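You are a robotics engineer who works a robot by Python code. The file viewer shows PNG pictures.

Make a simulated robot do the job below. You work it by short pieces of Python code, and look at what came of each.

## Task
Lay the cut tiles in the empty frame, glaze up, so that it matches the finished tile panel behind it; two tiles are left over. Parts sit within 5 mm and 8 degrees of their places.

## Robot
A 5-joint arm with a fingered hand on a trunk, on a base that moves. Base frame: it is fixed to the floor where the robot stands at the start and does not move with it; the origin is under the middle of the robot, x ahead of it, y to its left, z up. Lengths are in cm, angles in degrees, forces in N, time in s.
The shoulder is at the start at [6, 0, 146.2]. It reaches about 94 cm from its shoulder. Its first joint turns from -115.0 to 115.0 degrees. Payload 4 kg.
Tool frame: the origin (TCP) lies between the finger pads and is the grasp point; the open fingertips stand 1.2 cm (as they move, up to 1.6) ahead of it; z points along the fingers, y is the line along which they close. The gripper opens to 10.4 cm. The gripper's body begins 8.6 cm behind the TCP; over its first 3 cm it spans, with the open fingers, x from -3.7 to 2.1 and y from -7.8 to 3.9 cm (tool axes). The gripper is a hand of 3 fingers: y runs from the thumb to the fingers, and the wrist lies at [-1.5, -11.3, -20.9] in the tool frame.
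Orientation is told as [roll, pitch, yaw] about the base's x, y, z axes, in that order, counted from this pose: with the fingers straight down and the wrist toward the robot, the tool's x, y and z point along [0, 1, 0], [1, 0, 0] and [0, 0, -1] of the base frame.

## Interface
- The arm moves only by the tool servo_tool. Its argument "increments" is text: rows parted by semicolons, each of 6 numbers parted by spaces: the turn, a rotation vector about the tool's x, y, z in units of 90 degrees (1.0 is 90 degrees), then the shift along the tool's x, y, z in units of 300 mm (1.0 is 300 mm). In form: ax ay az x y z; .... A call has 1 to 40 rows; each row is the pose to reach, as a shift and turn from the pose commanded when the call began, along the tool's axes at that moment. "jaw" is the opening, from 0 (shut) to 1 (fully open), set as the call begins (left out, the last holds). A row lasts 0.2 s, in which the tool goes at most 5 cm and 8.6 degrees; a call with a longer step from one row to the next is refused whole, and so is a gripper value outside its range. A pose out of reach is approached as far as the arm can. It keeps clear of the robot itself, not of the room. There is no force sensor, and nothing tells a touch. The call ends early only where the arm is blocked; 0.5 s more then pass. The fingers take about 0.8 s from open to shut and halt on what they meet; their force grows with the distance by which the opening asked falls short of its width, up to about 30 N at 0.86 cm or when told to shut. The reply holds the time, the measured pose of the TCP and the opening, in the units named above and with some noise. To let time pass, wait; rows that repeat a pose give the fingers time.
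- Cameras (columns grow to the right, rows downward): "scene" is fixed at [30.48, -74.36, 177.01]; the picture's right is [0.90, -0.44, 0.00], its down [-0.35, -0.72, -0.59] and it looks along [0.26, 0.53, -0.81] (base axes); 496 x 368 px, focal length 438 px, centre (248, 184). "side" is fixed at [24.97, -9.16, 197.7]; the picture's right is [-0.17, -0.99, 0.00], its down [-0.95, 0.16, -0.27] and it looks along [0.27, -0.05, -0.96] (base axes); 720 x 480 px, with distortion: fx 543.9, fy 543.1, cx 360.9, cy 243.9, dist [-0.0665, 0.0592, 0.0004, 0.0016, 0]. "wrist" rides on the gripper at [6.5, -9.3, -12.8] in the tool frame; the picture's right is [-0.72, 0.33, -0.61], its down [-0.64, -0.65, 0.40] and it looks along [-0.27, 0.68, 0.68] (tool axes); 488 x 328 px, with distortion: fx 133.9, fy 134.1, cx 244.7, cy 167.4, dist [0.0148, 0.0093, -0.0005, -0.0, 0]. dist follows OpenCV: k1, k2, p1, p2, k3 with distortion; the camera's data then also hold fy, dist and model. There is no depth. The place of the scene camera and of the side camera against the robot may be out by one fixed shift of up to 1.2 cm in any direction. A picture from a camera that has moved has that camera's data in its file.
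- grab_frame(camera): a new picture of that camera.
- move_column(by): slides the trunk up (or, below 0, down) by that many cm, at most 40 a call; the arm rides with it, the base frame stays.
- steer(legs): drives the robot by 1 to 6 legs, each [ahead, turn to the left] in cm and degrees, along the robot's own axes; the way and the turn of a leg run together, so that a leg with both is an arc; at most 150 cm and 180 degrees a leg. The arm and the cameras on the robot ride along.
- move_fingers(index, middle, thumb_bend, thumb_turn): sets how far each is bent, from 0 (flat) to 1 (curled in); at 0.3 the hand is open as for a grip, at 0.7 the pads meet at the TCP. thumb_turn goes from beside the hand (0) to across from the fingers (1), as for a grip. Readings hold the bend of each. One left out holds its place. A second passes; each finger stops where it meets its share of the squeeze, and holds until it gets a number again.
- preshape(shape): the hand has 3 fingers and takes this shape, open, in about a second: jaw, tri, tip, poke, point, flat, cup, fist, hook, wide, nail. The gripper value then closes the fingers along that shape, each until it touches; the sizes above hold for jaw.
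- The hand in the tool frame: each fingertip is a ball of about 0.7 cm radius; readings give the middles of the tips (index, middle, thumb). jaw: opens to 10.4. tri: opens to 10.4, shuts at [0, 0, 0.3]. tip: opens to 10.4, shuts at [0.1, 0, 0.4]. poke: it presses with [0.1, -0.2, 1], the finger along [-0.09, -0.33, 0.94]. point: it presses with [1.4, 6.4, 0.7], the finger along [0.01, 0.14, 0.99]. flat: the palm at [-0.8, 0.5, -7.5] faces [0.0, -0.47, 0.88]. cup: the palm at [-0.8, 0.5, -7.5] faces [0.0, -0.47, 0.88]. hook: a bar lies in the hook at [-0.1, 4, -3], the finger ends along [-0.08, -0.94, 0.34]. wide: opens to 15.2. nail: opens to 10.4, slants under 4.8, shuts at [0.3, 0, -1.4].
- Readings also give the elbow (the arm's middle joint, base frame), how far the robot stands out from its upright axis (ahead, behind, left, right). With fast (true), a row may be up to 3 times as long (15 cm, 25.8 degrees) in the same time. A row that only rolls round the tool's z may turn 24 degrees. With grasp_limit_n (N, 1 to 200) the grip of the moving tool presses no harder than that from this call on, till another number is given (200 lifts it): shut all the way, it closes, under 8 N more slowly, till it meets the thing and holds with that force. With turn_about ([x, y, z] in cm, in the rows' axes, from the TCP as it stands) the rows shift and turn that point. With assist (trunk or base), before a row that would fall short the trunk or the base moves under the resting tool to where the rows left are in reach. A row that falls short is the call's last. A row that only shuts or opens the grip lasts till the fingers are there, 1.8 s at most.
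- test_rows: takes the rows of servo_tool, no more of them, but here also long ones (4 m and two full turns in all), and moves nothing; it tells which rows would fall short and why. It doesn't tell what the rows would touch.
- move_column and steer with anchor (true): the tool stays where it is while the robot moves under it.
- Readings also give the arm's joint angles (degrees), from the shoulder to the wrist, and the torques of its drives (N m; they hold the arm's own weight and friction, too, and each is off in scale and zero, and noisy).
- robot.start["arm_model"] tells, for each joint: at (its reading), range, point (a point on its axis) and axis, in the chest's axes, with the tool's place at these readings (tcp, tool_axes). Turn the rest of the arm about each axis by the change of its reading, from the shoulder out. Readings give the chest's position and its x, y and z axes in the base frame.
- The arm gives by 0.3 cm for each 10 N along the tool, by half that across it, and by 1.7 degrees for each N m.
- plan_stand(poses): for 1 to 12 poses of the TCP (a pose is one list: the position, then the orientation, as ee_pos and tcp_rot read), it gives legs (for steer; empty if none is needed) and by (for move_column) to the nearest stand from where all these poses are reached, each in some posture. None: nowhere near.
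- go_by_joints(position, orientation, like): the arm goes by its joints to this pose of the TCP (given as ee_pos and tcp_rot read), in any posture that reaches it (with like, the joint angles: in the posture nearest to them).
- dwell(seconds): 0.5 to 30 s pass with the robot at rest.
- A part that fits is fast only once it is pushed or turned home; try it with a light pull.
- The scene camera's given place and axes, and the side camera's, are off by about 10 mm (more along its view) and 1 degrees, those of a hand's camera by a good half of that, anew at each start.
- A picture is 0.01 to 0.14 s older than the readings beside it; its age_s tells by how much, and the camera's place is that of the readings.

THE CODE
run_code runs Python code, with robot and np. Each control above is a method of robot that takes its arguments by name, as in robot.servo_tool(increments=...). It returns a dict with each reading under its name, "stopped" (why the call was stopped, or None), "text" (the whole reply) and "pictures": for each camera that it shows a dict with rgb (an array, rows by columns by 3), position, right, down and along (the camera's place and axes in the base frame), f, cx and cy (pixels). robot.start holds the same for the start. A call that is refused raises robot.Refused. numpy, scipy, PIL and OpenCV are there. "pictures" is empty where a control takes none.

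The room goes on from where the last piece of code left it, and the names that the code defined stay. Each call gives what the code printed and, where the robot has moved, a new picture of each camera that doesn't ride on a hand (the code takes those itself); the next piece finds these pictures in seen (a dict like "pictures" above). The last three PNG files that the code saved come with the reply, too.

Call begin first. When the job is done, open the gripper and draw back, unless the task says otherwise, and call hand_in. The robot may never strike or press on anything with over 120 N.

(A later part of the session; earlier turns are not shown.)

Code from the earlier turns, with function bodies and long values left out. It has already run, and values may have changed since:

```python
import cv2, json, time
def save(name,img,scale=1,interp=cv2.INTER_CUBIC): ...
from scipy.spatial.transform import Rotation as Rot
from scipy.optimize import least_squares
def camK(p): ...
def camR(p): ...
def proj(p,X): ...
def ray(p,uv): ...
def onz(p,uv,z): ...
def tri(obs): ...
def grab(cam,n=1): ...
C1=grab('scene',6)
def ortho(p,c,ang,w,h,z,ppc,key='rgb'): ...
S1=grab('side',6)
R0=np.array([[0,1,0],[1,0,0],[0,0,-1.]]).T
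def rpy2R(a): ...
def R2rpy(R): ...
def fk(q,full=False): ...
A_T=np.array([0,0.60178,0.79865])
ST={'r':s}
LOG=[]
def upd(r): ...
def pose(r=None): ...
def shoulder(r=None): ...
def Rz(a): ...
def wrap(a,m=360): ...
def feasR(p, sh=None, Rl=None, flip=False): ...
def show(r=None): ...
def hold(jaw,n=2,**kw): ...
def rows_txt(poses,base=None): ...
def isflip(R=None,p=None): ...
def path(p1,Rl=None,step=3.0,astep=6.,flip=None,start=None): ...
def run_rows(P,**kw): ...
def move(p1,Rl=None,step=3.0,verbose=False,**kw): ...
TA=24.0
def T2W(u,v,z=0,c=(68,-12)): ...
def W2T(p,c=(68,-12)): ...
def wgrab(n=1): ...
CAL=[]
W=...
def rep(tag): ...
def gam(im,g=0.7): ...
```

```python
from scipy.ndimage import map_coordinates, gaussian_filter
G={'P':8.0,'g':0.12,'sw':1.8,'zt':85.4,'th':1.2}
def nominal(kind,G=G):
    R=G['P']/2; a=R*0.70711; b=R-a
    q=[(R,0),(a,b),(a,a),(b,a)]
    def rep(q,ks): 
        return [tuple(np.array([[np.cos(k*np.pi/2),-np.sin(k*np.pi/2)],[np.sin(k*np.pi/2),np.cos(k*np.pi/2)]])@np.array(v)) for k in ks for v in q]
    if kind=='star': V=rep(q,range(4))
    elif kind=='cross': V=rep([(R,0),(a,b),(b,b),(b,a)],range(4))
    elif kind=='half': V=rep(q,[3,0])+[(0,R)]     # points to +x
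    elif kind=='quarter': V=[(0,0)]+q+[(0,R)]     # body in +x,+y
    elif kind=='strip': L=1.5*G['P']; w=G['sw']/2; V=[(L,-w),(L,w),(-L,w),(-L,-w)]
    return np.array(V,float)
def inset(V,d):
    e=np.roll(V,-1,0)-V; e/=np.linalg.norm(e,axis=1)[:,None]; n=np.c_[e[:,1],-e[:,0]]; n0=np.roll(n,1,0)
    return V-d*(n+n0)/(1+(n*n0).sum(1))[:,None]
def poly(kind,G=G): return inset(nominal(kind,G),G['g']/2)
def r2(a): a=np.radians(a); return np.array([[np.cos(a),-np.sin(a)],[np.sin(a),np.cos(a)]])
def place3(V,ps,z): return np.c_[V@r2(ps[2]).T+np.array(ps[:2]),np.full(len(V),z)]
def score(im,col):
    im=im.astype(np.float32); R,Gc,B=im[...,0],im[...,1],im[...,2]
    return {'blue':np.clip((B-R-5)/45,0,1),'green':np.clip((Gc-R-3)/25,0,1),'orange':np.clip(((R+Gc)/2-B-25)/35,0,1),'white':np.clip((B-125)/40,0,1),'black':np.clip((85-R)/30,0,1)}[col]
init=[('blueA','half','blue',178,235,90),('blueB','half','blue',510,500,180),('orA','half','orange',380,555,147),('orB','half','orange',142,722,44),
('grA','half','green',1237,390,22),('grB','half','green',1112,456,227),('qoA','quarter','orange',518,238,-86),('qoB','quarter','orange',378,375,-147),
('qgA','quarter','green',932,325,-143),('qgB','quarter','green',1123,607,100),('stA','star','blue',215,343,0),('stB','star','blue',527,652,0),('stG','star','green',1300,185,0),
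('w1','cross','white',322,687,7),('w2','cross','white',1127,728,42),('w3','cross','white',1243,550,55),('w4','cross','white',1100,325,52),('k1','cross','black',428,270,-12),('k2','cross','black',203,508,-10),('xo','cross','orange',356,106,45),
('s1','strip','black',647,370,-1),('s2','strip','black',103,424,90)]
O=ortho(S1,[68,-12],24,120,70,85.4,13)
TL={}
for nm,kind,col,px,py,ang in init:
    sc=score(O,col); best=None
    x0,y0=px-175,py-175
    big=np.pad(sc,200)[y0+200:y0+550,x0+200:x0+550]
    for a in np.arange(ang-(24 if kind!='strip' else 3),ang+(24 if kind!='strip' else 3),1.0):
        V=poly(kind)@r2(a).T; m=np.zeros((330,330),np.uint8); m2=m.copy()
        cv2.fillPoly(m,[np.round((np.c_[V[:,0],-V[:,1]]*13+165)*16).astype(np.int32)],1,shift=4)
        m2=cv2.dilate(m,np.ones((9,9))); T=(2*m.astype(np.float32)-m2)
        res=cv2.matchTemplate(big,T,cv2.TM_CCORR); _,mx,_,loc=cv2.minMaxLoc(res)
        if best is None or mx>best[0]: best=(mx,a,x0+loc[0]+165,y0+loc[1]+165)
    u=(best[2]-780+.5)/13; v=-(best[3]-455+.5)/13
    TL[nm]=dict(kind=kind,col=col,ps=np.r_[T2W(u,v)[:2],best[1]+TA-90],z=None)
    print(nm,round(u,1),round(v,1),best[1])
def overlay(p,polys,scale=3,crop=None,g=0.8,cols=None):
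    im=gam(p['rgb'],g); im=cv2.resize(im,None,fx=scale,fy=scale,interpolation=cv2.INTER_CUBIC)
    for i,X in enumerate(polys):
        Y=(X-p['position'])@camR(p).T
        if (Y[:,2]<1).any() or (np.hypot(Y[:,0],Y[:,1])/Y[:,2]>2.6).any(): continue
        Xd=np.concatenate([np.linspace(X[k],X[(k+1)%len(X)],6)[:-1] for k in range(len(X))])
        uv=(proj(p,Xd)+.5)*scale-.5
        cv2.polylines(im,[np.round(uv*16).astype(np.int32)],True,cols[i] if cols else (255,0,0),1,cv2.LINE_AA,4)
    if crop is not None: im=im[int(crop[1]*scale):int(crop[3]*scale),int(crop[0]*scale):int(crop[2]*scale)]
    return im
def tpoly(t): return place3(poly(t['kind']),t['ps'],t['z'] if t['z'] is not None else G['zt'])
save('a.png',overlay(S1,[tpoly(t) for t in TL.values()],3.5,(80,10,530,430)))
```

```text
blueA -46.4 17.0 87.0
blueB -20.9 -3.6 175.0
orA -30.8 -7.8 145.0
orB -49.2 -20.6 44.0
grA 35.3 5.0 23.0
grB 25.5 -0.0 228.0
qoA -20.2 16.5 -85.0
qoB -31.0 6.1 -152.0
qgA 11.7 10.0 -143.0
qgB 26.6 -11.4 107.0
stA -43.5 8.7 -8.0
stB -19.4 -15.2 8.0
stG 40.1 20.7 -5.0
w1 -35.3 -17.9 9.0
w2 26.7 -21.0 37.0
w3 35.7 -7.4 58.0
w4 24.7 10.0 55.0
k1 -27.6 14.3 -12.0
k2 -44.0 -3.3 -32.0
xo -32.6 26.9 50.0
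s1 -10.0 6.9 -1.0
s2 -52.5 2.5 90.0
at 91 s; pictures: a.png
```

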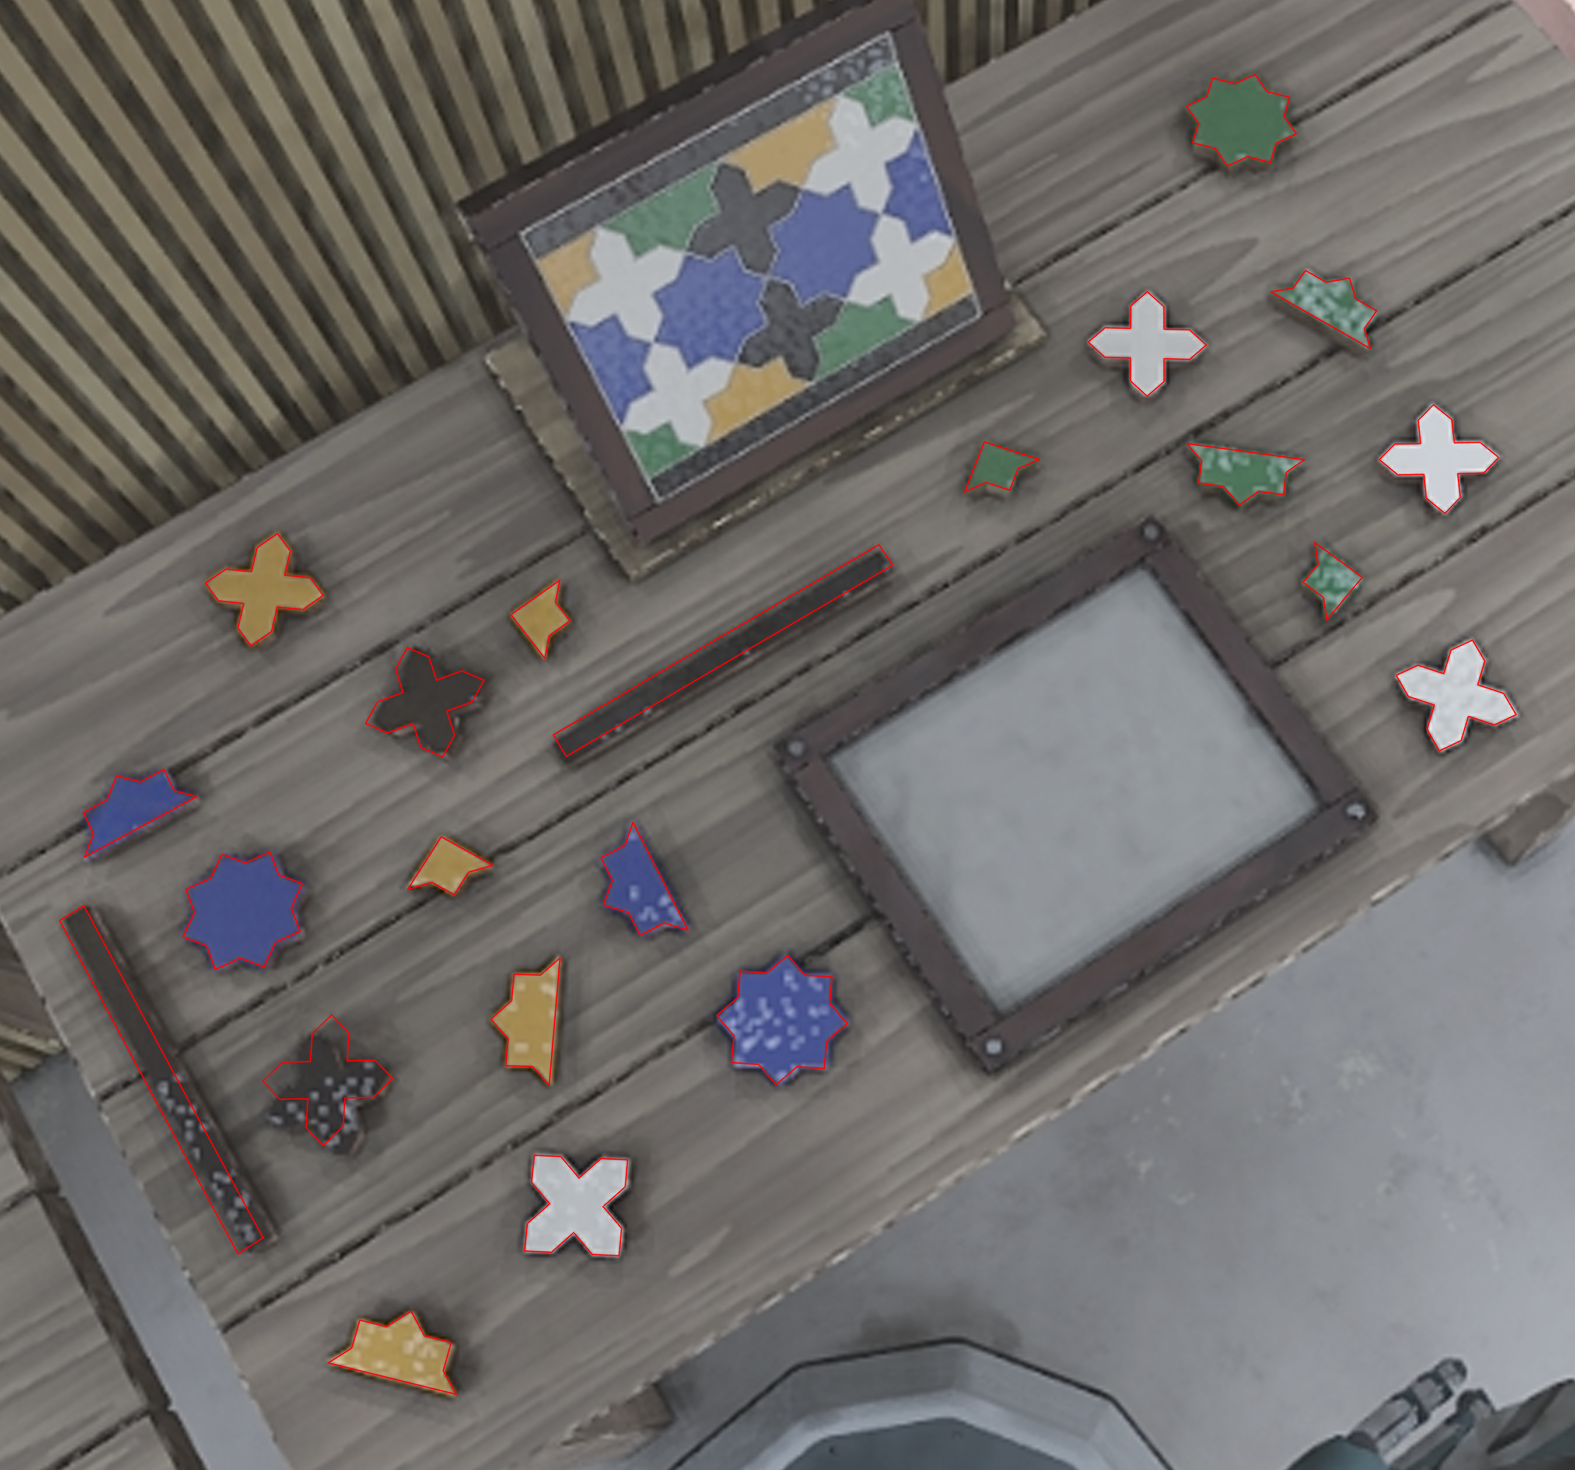

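```python
# hand mask of the wrist picture (body only)
HM=np.zeros((328,488),np.uint8)
cv2.fillPoly(HM,[np.array([(488,136),(440,148),(410,156),(395,146),(320,136),(298,130),(286,134),(280,146),(278,162),(262,185),(256,205),(256,226),(274,232),(316,204),(340,240),(374,262),(388,300),(420,328),(488,328)],np.int32)],1)
def adj(p,d,own=None):
    # d: shift and turn (deg) in camera axes
    q=dict(p); R=camR(p); q['position']=np.array(p['position'])+R.T@np.array(d[:3]); R2=Rot.from_rotvec(np.array(d[3:6]),degrees=True).as_matrix().T@R
    q['right'],q['down'],q['along']=R2; return q
def visible(p,X,margin=4,hm=None):
    Y=(X-p['position'])@camR(p).T; ok=(Y[:,2]>2)&(np.hypot(Y[:,0],Y[:,1])<2.3*Y[:,2])
    uv=proj(p,X); H,Wd=p['rgb'].shape[:2]
    ok&=(uv[:,0]>margin)&(uv[:,0]<Wd-1-margin)&(uv[:,1]>margin)&(uv[:,1]<H-1-margin)
    if hm is not None:
        ii=np.clip(np.round(uv[:,1]),0,H-1).astype(int); jj=np.clip(np.round(uv[:,0]),0,Wd-1).astype(int); ok&=hm[ii,jj]==0
    return ok,uv
HM0=cv2.dilate(HM,np.ones((5,5))); cv2.fillPoly(HM0,[np.array([(290,135),(242,170),(250,185),(225,210),(228,228),(260,232),(300,200)],np.int32)],1)
def coarse(p,X,col,rad=12,hm=None):
    ok,uv=visible(p,X,3,hm)
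    if not ok.all(): return None
    sc=np.pad(score(p['rgb'],col),60); lo=np.floor(uv.min(0)).astype(int)-4; hi=np.ceil(uv.max(0)).astype(int)+5
    m=np.zeros((hi[1]-lo[1],hi[0]-lo[0]),np.uint8); cv2.fillPoly(m,[np.round((uv-lo)*16).astype(np.int32)],255,cv2.LINE_AA,4)
    m=m.astype(np.float32)/255
    if m.sum()<60: return None
    big=sc[lo[1]-rad+60:hi[1]+rad+60,lo[0]-rad+60:hi[0]+rad+60]
    res=cv2.matchTemplate(big,m,cv2.TM_CCOEFF_NORMED); _,mx,_,loc=cv2.minMaxLoc(res)
    if mx<0.75: return None
    return np.array(loc)-rad,mx
names=[n for n in TL if TL[n]['col']!='black']
IM=[('side',S1),('scene',C1)]+[('wrist',c) for c in CAL]
D={'side':np.zeros(6),'scene':np.zeros(6),'wrist':np.zeros(6)}
for it in range(3):
    obs=[]
    for i,(c,p) in enumerate(IM):
        q=adj(p,D[c])
        for n in names:
            X=tpoly(TL[n]); o=coarse(q,X,TL[n]['col'],14 if it==0 else 6,HM0 if c=='wrist' else None)
            if o: obs.append((i,n,proj(q,X.mean(0))+o[0]))
    cen={n:tpoly(TL[n]).mean(0)[:2] for n in names}
    def f(x):
        Dx={'side':x[:6],'scene':x[6:12],'wrist':x[12:18]}; Q=[adj(p,Dx[c]) for c,p in IM]
        r=[proj(Q[i],np.r_[cen[n]+x[19+2*names.index(n):21+2*names.index(n)],x[18]])-uv for i,n,uv in obs]
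        return np.r_[np.ravel(r),x[:12],x[12:18]/0.6]
    sol=least_squares(f,np.r_[D['side'],D['scene'],D['wrist'],G['zt'],np.zeros(2*len(names))],loss='soft_l1'); x=sol.x
    D={'side':x[:6],'scene':x[6:12],'wrist':x[12:18]}; G['zt']=x[18]
    for k,n in enumerate(names): TL[n]['ps'][:2]+=x[19+2*k:21+2*k]
    print(len(obs),np.sqrt((sol.fun[:-18]**2).mean()),{k:v.round(2) for k,v in D.items()},G['zt'])
save('a.png',np.vstack([np.hstack([overlay(adj(c,D['wrist']),[tpoly(t) for t in TL.values()],2,(0,0,360,328)) for c in CAL[i:i+2]]) for i in (0,4)]))
```

```text
85 1.3875078836722474 {'side': array([-0.1 , -0.19,  0.6 ,  0.22,  0.12,  0.07]), 'scene': array([-0.04,  0.12,  0.14, -0.17, -0.01,  0.73]), 'wrist': array([ 0.03,  0.1 , -0.54, -0.18, -0.13,  0.14])} 85.08885370426331
90 0.3167323913742825 {'side': array([-0.15, -0.13,  0.48,  0.3 ,  0.1 ,  0.01]), 'scene': array([ 0.08,  0.17,  0.  , -0.12, -0.01,  0.64]), 'wrist': array([-0.13, -0.01, -0.44, -0.09, -0.03,  0.09])} 85.01408749244946
90 0.4174338412550674 {'side': array([ 0.01, -0.22,  0.27,  0.3 ,  0.04,  0.08]), 'scene': array([ 0.1 ,  0.22, -0.25, -0.16,  0.07,  0.7 ]), 'wrist': array([-0.19, -0.04, -0.23, -0.12, -0.04,  0.12])} 84.74645970926669
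at 91 s; pictures: a.png
```

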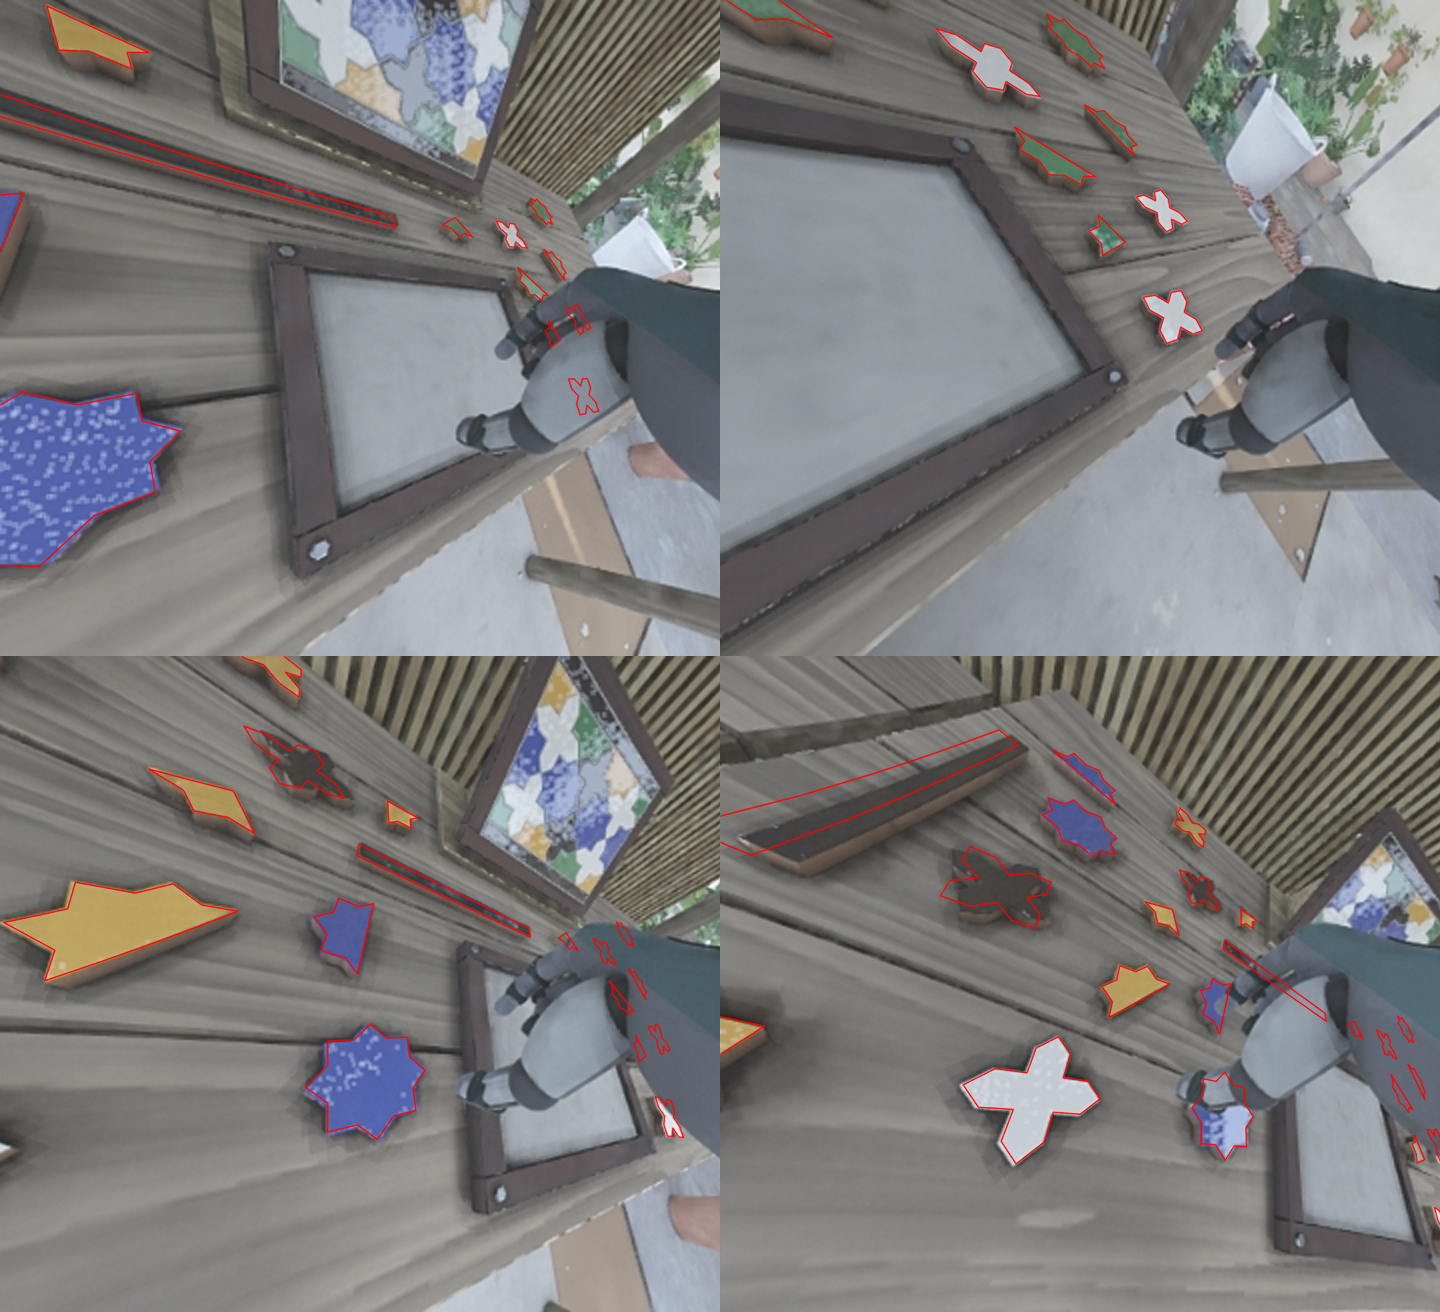

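```python
def lean(ax=0,ay=0): return R0@Rot.from_rotvec([ax,ay,0],degrees=True).as_matrix()
for q,l in [((50,-5,96),(20,0)),((50,-2,96),(-20,0)),((48,2,96),(0,25)),((50,4,96),(0,-25)),((52,12,95),(15,-20)),((52,16,95),(-15,20)),((50,10,95),(-25,-10)),((58,-36,96),(0,20)),((58,-42,95),(-15,-15)),((60,-42,94),(0,0))]:
    move(q,Rl=lean(*l),verbose=True); CAL.append(wgrab())
show()
save('a.png',np.vstack([np.hstack([overlay(adj(c,D['wrist']),[tpoly(t) for t in TL.values()],1) for c in CAL[i:i+3]]) for i in (10,13,16)]))
```

```text
move err [-0.21  0.04 -0.04] [ 0.    0.   -0.19]
move err [0.08 0.18 0.23] [-0.01 -0.1   0.18]
move err [-0.07  0.01 -0.03] [ 0.02  0.22 -0.22]
move err [ 0.11  0.15 -0.02] [ 0.09 -0.3   0.12]
move err [-0.09 -0.2  -0.11] [-0.17 -0.04 -0.03]
move err [-0.05  0.11  0.11] [ 0.06  0.29 -0.05]
move err [ 0.29  0.02 -0.22] [-0.01 -0.26  0.06]
move err [-0.16  0.14 -0.11] [0.13 0.18 0.11]
move err [-0.01 -0.13  0.28] [ 0.    0.13 -0.  ]
move err [ 0.08  0.   -0.23] [-0.2  -0.09  0.02]
{'time': 113.1, 'ee_pos': [60.08, -42.0, 93.77], 'tcp_rot': [-0.1, -0.2, -39.1], 'finger_gap': 5.14, 'joint angles': [39.1, 91.2, 0.0, 54.2, 0.0, -2.6, -0.1], 'robot x, y, heading': [0.18, -0.19, -0.0], 'chest position': [0.01, -0.04, 146.2]}
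at 113 s; pictures: scene, side, a.png
```

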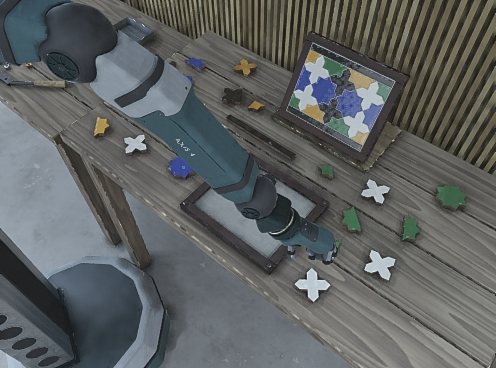

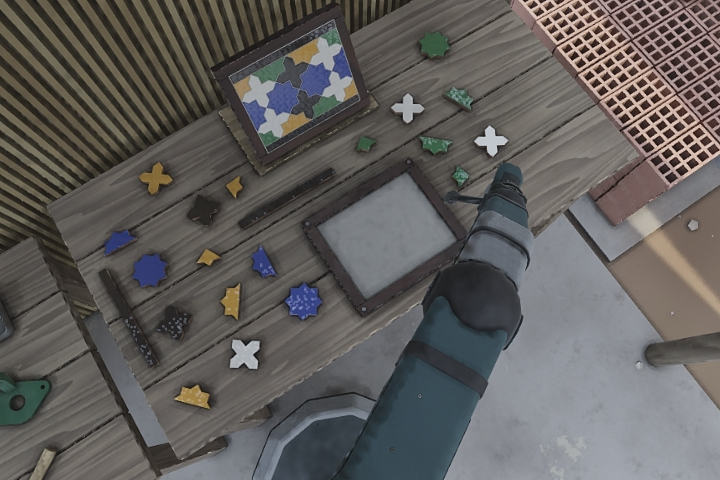

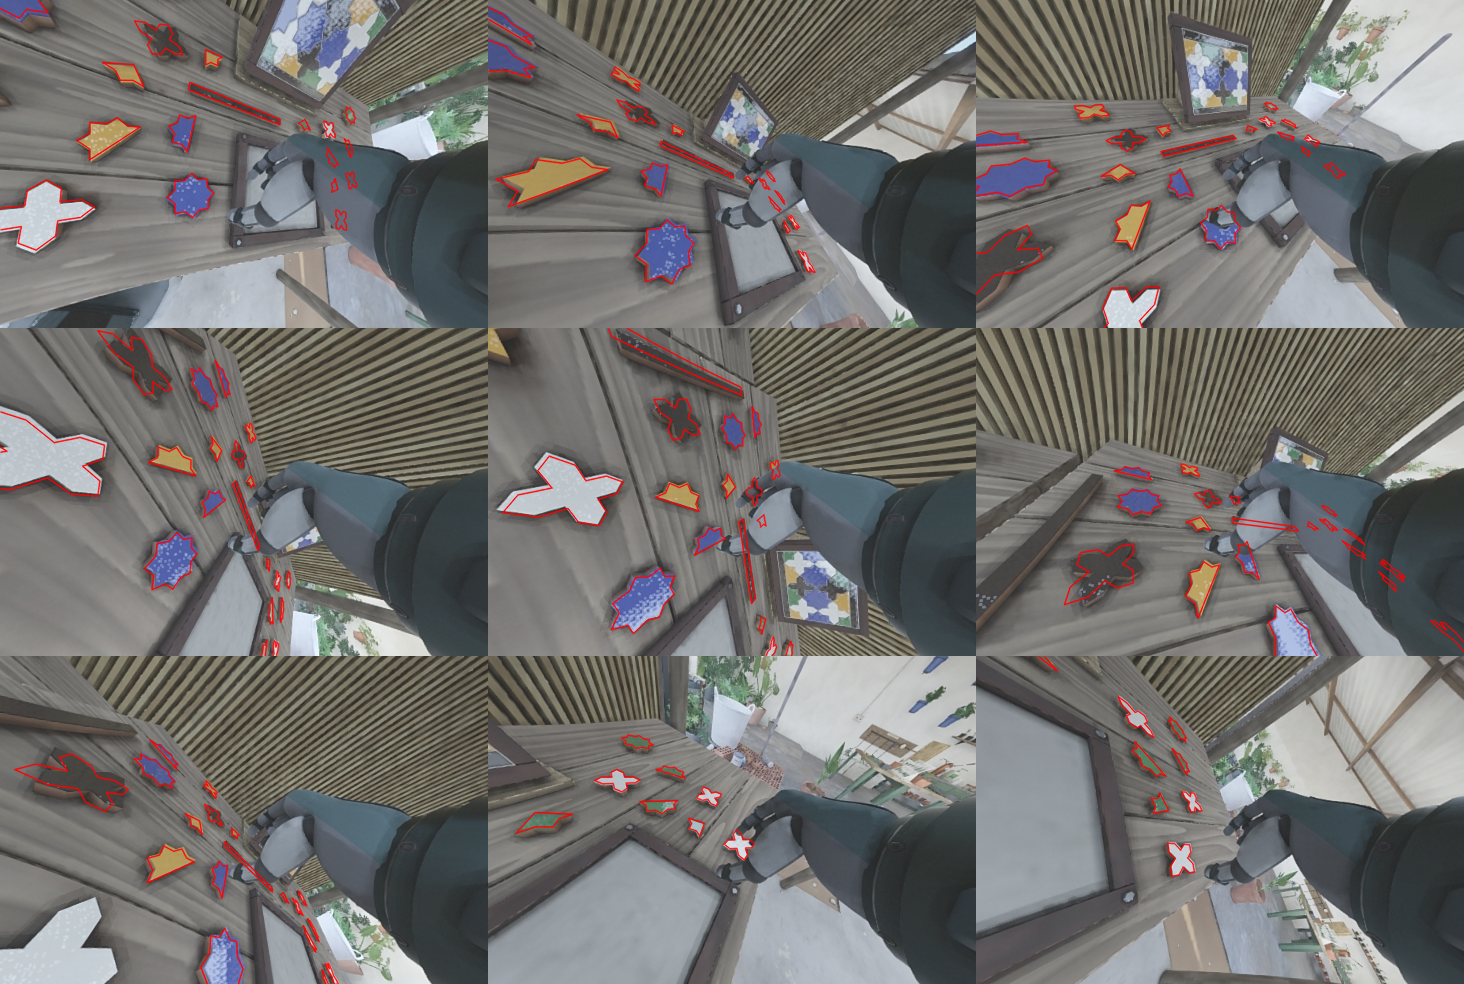

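```python
from scipy.ndimage import gaussian_filter1d
CW={'blue':(np.array([-1,0,1.]),25),'green':(np.array([-1,1,0.]),14),'orange':(np.array([.5,.5,-1.]),25),'white':(np.array([0,0,1.]),35),'black':(np.array([-1,0,0.]),14),
    'frame':(np.array([0,-.5,-.5]),18)}
def inside_ok(c,col):
    R,Gc,B=c[...,0],c[...,1],c[...,2]
    return {'blue':B-R>28,'green':(Gc-R>12)&(Gc-B>2),'orange':(R+Gc)/2-B>45,'white':(B>140)&(abs(R-B)<30),'black':R<80,'frame':Gc<95}[col]
def edges(p,X,col,rad=2.5,hm=None,sp=1.5,cm=1.2,skip=(),occ=None):
    im=p.get('f32',None); im=p['rgb'].astype(np.float32) if im is None else im
    n=len(X); E=[];F=[]
    Y=(X-p['position'])@camR(p).T
    uvv=proj(p,X)
    for k in range(n):
        if k in skip: continue
        k2=(k+1)%n
        if Y[k,2]<2 and Y[k2,2]<2: continue
        L=min(np.linalg.norm(uvv[k]-uvv[k2]),300)
        if L<2*cm+.2: continue
        m=max(1,int((L-2*cm)/sp)); f=(cm+(np.arange(m)+.5)/m*(L-2*cm))/L
        E+= [k]*m; F+=list(f)
    if not E: return None
    E=np.array(E);F=np.array(F); A=X[E];B=X[(E+1)%n]; Pt=A+(B-A)*F[:,None]
    ok,uv=visible(p,Pt,rad+3,hm)
    if occ is not None: ok&=~occ(Pt,uv)
    if not ok.any(): return None
    E,F,A,B,Pt,uv=E[ok],F[ok],A[ok],B[ok],Pt[ok],uv[ok]
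    t3=(B-A)/np.linalg.norm(B-A,axis=1)[:,None]
    t=proj(p,Pt+0.01*t3)-uv; t/=np.linalg.norm(t,axis=1)[:,None]; N=np.c_[-t[:,1],t[:,0]]   # outward for ccw seen from above
    ss=np.arange(-rad-2,rad+2.01,0.25); Q=uv[:,None]+ss[None,:,None]*N[:,None]
    C=cv2.remap(im,Q[...,0].astype(np.float32),Q[...,1].astype(np.float32),cv2.INTER_CUBIC)
    w,thr=CW[col]; pr=C@w; g=-gaussian_filter1d(pr,2.0,axis=1,order=1,mode='nearest')*4
    gg=g*np.exp(-0.5*(ss/(1.6*rad))**2); gg[:,:8]=-1e9; gg[:,-8:]=-1e9; j=gg.argmax(1); ii=np.arange(len(j))
    for _ in range(3):
        j=np.clip(j+(g[ii,j+1]>g[ii,j])*1-(g[ii,j-1]>g[ii,j])*1,6,len(ss)-7)
    a,b,c=g[ii,j-1],g[ii,j],g[ii,j+1]; den=a-2*b+c; off=np.where(den<-1e-6,0.5*(a-c)/np.minimum(den,-1e-6),0)
    d=ss[j]+0.25*off
    good=(b>=a)&(b>=c)&(pr[ii,j-6]-pr[ii,j+6]>thr)&inside_ok(C[ii,j-5],col)&(abs(d)<=rad)
    if not good.any(): return None
    return dict(E=E[good],F=F[good],uv=(uv+d[:,None]*N)[good],N=N[good],d=d[good],n0=len(E))
def epts(X,o): A=X[o['E']];B=X[(o['E']+1)%len(X)]; return A+(B-A)*o['F'][:,None]
# first the coarse step again with all views
IM=[('side',S1),('scene',C1)]+[('wrist',c) for c in CAL]
G['P']=8.1
DI=np.zeros((len(IM),6)); BIAS={'side':0.,'scene':0.,'wrist':0.}
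def BA(rad,names):
    global D,DI
    obs=[[] for _ in IM]
    for i,(c,p) in enumerate(IM):
        q=adj(p,D[c]+DI[i])
        for n in names:
            o=edges(q,tpoly(TL[n]),TL[n]['col'],rad if c=='wrist' else min(rad,2),HM0 if c=='wrist' else None,sp=2)
            if o and len(o['E'])>5: obs[i].append((n,o))
    nI=len(IM); cams=['side','scene','wrist']
    x0=np.r_[D['side'],D['scene'],D['wrist'],G['zt'],G['P'],G['g'],G['sw'],[BIAS[c] for c in cams],DI.ravel(),np.ravel([TL[n]['ps'] for n in names])]
    oT=25+6*nI
    def res_i(x,i):
        c,p=IM[i]; ci=cams.index(c); Gx=dict(P=x[19],g=x[20],sw=x[21]); key=(x[19],x[20],x[21])
        if key not in PC: PC[key]={k:poly(k,Gx) for k in('star','cross','half','quarter','strip')}
        q=adj(p,x[6*ci:6*ci+6]+x[25+6*i:31+6*i])
        if not obs[i]: return np.zeros(0)
        Pt=np.concatenate([epts(place3(PC[key][TL[n]['kind']],x[oT+3*names.index(n):oT+3*names.index(n)+3],x[18]),o) for n,o in obs[i]])
        return ((proj(q,Pt)-UV[i])*NN[i]).sum(1)+x[22+ci]
    PC={}; UV=[np.concatenate([o['uv'] for n,o in ob]) if ob else None for ob in obs]; NN=[np.concatenate([o['N'] for n,o in ob]) if ob else None for ob in obs]
    sig=np.r_[[1,1,1,1,1,1]*2,[.6]*6,10,1,.5,1,.3,.3,.3,np.ravel([[1e-4]*6 if c!='wrist' else [.05]*3+[.06]*3 for c,p in IM]),[50]*(3*len(names))]
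    mu=x0.copy(); mu[:18]=0; mu[22:oT]=0
    x=x0.copy()
    for it in range(3):
        H=np.diag(1/sig**2); b=(x-mu)/sig**2; allr=[]
        for i,(c,p) in enumerate(IM):
            r=res_i(x,i)
            if not len(r): continue
            ci=cams.index(c); idx=list(range(6*ci,6*ci+6))+[18,19,20,21,22+ci]+list(range(25+6*i,31+6*i))+[oT+3*names.index(n)+k for n,o in obs[i] for k in range(3)]
            J=np.zeros((len(r),len(idx)))
            for k,j in enumerate(idx):
                y=x.copy(); y[j]+=1e-4; J[:,k]=(res_i(y,i)-r)/1e-4
            w=1/(1+(r/(0.15*rad))**2)/0.4**2
            H[np.ix_(idx,idx)]+=J.T@(J*w[:,None]); b[idx]+=J.T@(w*r); allr.append(r)
        x-=np.linalg.solve(H,b)
    sd=np.sqrt(np.diag(np.linalg.inv(H)))
    D={'side':x[:6],'scene':x[6:12],'wrist':x[12:18]}; G.update(zt=x[18],P=x[19],g=x[20],sw=x[21]); BIAS.update(zip(cams,x[22:25])); DI=x[25:oT].reshape(-1,6)
    for k,n in enumerate(names): TL[n]['ps']=x[oT+3*k:oT+3*k+3].copy()
    r=np.concatenate(allr); print(len(r),'mad',np.median(abs(r)).round(3),{k:v.round(2) for k,v in D.items()},{k:round(v,3) for k,v in G.items()},x[22:25].round(2),sd[12:22].round(3))
t=time.time()
for rad in (5,4,3,2,1.5): BA(rad,names)
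print(time.time()-t); print(DI.round(2))
```

```text
6159 mad 0.097 {'side': array([-0.34,  0.1 ,  0.68,  0.27,  0.09, -0.12]), 'scene': array([ 0.25,  0.14,  0.71, -0.01, -0.29,  0.47]), 'wrist': array([-0.33,  0.17, -0.84,  0.2 ,  0.17,  0.03])} {'P': np.float64(8.031), 'g': np.float64(0.115), 'sw': np.float64(1.8), 'zt': np.float64(85.305), 'th': 1.2} [0.11 0.13 0.16] [0.037 0.032 0.054 0.032 0.026 0.031 0.062 0.012 0.005 1.   ]
6281 mad 0.094 {'side': array([-0.41,  0.1 ,  0.69,  0.28,  0.12, -0.13]), 'scene': array([ 0.29,  0.12,  0.7 , -0.02, -0.31,  0.48]), 'wrist': array([-0.33,  0.17, -0.84,  0.19,  0.18,  0.02])} {'P': np.float64(8.02), 'g': np.float64(0.112), 'sw': np.float64(1.8), 'zt': np.float64(85.307), 'th': 1.2} [0.11 0.14 0.15] [0.037 0.032 0.054 0.032 0.026 0.031 0.062 0.011 0.005 1.   ]
6308 mad 0.094 {'side': array([-0.44,  0.09,  0.7 ,  0.27,  0.14, -0.13]), 'scene': array([ 0.3 ,  0.11,  0.7 , -0.03, -0.31,  0.48]), 'wrist': array([-0.33,  0.17, -0.84,  0.18,  0.18,  0.02])} {'P': np.float64(8.02), 'g': np.float64(0.111), 'sw': np.float64(1.8), 'zt': np.float64(85.307), 'th': 1.2} [0.11 0.14 0.15] [0.037 0.032 0.054 0.032 0.026 0.031 0.062 0.012 0.005 1.   ]
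6336 mad 0.093 {'side': array([-0.44,  0.07,  0.71,  0.26,  0.14, -0.13]), 'scene': array([ 0.3 ,  0.11,  0.72, -0.03, -0.32,  0.48]), 'wrist': array([-0.33,  0.17, -0.84,  0.18,  0.18,  0.02])} {'P': np.float64(8.02), 'g': np.float64(0.111), 'sw': np.float64(1.8), 'zt': np.float64(85.31), 'th': 1.2} [0.11 0.13 0.15] [0.037 0.032 0.054 0.033 0.027 0.031 0.062 0.012 0.005 1.   ]
6361 mad 0.094 {'side': array([-0.46,  0.07,  0.72,  0.25,  0.14, -0.14]), 'scene': array([ 0.29,  0.1 ,  0.73, -0.03, -0.32,  0.47]), 'wrist': array([-0.33,  0.18, -0.84,  0.19,  0.18,  0.02])} {'P': np.float64(8.019), 'g': np.float64(0.111), 'sw': np.float64(1.8), 'zt': np.float64(85.313), 'th': 1.2} [0.11 0.13 0.15] [0.038 0.032 0.054 0.033 0.027 0.032 0.062 0.012 0.005 1.   ]
27.492730140686035
[[-0.    0.    0.    0.    0.   -0.  ]
 [ 0.    0.    0.   -0.   -0.    0.  ]
 [ 0.04  0.01 -0.02 -0.01 -0.04 -0.04]
 [-0.    0.01 -0.02 -0.02 -0.03 -0.02]
 [-0.05  0.01 -0.01 -0.02 -0.05 -0.  ]
 [ 0.04  0.   -0.05 -0.03 -0.03  0.04]
 [ 0.08 -0.07  0.05 -0.02  0.05  0.01]
 [ 0.11 -0.01  0.07  0.01  0.02 -0.02]
 [ 0.05  0.02 -0.07  0.05 -0.01  0.01]
 [-0.09 -0.03 -0.02  0.01  0.01  0.03]
 [-0.02 -0.01  0.06  0.01  0.02 -0.07]
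 [-0.06  0.08 -0.03 -0.09 -0.02 -0.02]
 [-0.01 -0.01 -0.01  0.09 -0.08 -0.04]
 [-0.09 -0.01 -0.06 -0.01 -0.02  0.02]
 [-0.   -0.08  0.08  0.09 -0.02  0.04]
 [ 0.    0.09 -0.07 -0.04  0.05  0.03]
 [-0.03  0.    0.05 -0.01  0.1  -0.06]
 [-0.08  0.08  0.   -0.04 -0.05  0.  ]
 [-0.   -0.06  0.08 -0.02  0.03  0.03]
 [ 0.06  0.03 -0.05  0.02  0.01  0.02]
 [-0.05 -0.03 -0.01  0.   -0.01  0.06]
 [ 0.09 -0.04  0.03  0.01  0.08 -0.01]]
at 113 s; pictures: none, as the robot has not moved
```

```python
QI=[adj(p,D[c]+DI[i]) for i,(c,p) in enumerate(IM)]
def fit_flat(t,views,rads=(4,3,2,1.5),freez=False,shape=None,verbose=False):
    V=poly(t['kind']); z=t['z'] if t['z'] is not None else G['zt']; x=np.r_[t['ps'],z]
    for rad in rads:
        ob=[(q,edges(q,place3(V,x,x[3]),t['col'],rad,hm)) for q,hm in views]; ob=[(q,o) for q,o in ob if o and len(o['E'])>4]
        if not ob: return None
        def f(y):
            X=place3(V,y,y[3] if freez else z)
            return np.concatenate([((proj(q,epts(X,o))-o['uv'])*o['N']).sum(1)+0.13 for q,o in ob]+[(y-x)*[.1,.1,.02,.1]])
        sol=least_squares(f,x,loss='cauchy',f_scale=0.15*rad); x=sol.x
    return x,len(sol.fun),np.median(abs(sol.fun))
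VW=[(q,HM0 if c=='wrist' else None) for q,(c,p) in zip(QI,IM)]
def reinit(n,q,da=25,rng=1.5):
    t=TL[n]; V=poly(t['kind']); ppc=10; w=30 if t['kind']=='strip' else 14
    O=ortho(q,t['ps'][:2],90,w,w,G['zt'],ppc); sc=cv2.medianBlur((score(O,t['col'])*255).astype(np.uint8),5).astype(np.float32); best=None; k=int(rng*ppc); Sz=w*ppc-2*k
    for a in t['ps'][2]+np.arange(-da,da+.1,1.):
        U=V@r2(a).T; m=np.zeros((Sz,Sz),np.uint8); cv2.fillPoly(m,[np.round((np.c_[U[:,0],-U[:,1]]*ppc+Sz/2-.5)*16).astype(np.int32)],1,shift=4)
        T=2*m.astype(np.float32)-cv2.dilate(m,np.ones((7,7))); _,mx,_,loc=cv2.minMaxLoc(cv2.matchTemplate(sc,T,cv2.TM_CCORR))
        if best is None or mx>best[0]: best=(mx,a,(loc[0]-k)/ppc,-(loc[1]-k)/ppc)
    return np.array([t['ps'][0]+best[2],t['ps'][1]+best[3],best[1]])
for n,i,da in [('k2',7,35),('k1',6,20),('s2',7,3),('s1',5,3)]:
    TL[n]['ps']=reinit(n,QI[i],da); x,m,e=fit_flat(TL[n],VW); TL[n]['ps']=x[:3]; print(n,x.round(2),m,e)
for rad in (2,1.5): BA(rad,list(TL))
QI=[adj(p,D[c]+DI[i]) for i,(c,p) in enumerate(IM)]; VW=[(q,HM0 if c=='wrist' else None) for q,(c,p) in zip(QI,IM)]
CW['bed']=(np.array([0,.5,.5]),25)
_io=inside_ok
def inside_ok(c,col):
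    if col=='bed': return (c[...,2]>75)&(c[...,2]>=c[...,0]-3)
    return _io(c,col)
FR=np.r_[T2W(3.5,-12.5)[:2],TA-90,24.1,19.7,84.6,85.6]
def frame_edges(F,q):
    V=np.array([[1,-1],[1,1],[-1,1],[-1,-1]])*F[3:5]/2; out=[]
    Xb=place3(V,F,F[5]); Xf=place3(V,F,F[6])
    for k in range(4):
        e=Xb[(k+1)%4]-Xb[k]; n=np.array([e[1],-e[0],0]); facing=(q['position']-Xb[k])@n<0
        out.append(Xb if facing else Xf)
    return out
for rad in (6,4,3,2,1.5):
    ob=[]
    for q,hm in VW:
        for k,X in enumerate(frame_edges(FR,q)):
            o=edges(q,X,'bed',rad,hm,sp=3,cm=4,skip=[j for j in range(4) if j!=k])
            if o and len(o['E'])>4: ob.append((q,k,o))
    def f(F): return np.concatenate([((proj(q,epts(frame_edges(F,q)[k],o))-o['uv'])*o['N']).sum(1) for q,k,o in ob])
    sol=least_squares(f,FR,loss='cauchy',f_scale=.2*rad); FR=sol.x; print(FR.round(3),len(sol.fun),np.median(abs(sol.fun)))
def fpolys(F=None):
    F=FR if F is None else F
    V=np.array([[1,-1],[1,1],[-1,1],[-1,-1]])*F[3:5]/2; return [place3(V,F,F[5]),place3(V,F,F[6])]
save('a.png',np.vstack([overlay(QI[i],fpolys()+[tpoly(t) for t in TL.values()],4,cr,0.6) for i,cr in [(3,(0,40,330,200)),(6,(30,100,360,290))]]))
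save('b.png',np.vstack([overlay(QI[i],[tpoly(t) for t in TL.values()]+[tpoly(t)-[0,0,1.2] for t in TL.values()],4,cr,0.6,cols=[(255,0,0)]*22+[(0,255,255)]*22) for i,cr in [(7,(0,20,330,180)),(6,(0,20,330,190))]]))
```

```text
k2 [ 46.58  26.72 -76.93  85.31] 682 0.14540200938208642
k1 [ 70.29  18.54 -78.37  85.31] 386 0.11655612845389404
s2 [49.35 36.29 24.86 85.31] 1659 0.11098529408092059
s1 [ 7.014e+01 -1.000e-02 -6.659e+01  8.531e+01] 1478 0.2369234614676549
9518 mad 0.105 {'side': array([-0.42,  0.12,  0.71,  0.28,  0.13, -0.1 ]), 'scene': array([ 0.28,  0.18,  0.72,  0.01, -0.3 ,  0.5 ]), 'wrist': array([-0.32,  0.16, -0.83,  0.18,  0.18,  0.03])} {'P': np.float64(8.017), 'g': np.float64(0.117), 'sw': np.float64(1.811), 'zt': np.float64(85.306), 'th': 1.2} [0.13 0.14 0.18] [0.037 0.032 0.053 0.031 0.025 0.03  0.061 0.009 0.004 0.005]
9481 mad 0.104 {'side': array([-0.43,  0.08,  0.71,  0.26,  0.13, -0.11]), 'scene': array([ 0.29,  0.18,  0.73,  0.01, -0.3 ,  0.5 ]), 'wrist': array([-0.32,  0.16, -0.83,  0.17,  0.18,  0.03])} {'P': np.float64(8.016), 'g': np.float64(0.116), 'sw': np.float64(1.811), 'zt': np.float64(85.305), 'th': 1.2} [0.12 0.14 0.18] [0.037 0.032 0.053 0.031 0.025 0.03  0.061 0.009 0.004 0.005]
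[ 58.426 -20.213 -66.102  23.758  19.432  85.165  85.586] 1462 0.30105696473114635
[ 58.471 -20.197 -66.051  23.787  19.369  85.152  85.597] 1533 0.28808405642698914
[ 58.485 -20.202 -66.065  23.787  19.375  85.138  85.585] 1543 0.26936779798019345
[ 58.501 -20.21  -66.079  23.798  19.391  85.116  85.574] 1534 0.24638445197936779
[ 58.513 -20.214 -66.103  23.792  19.395  85.106  85.558] 1464 0.21568060486274482
at 113 s; pictures: a.png, b.png
```

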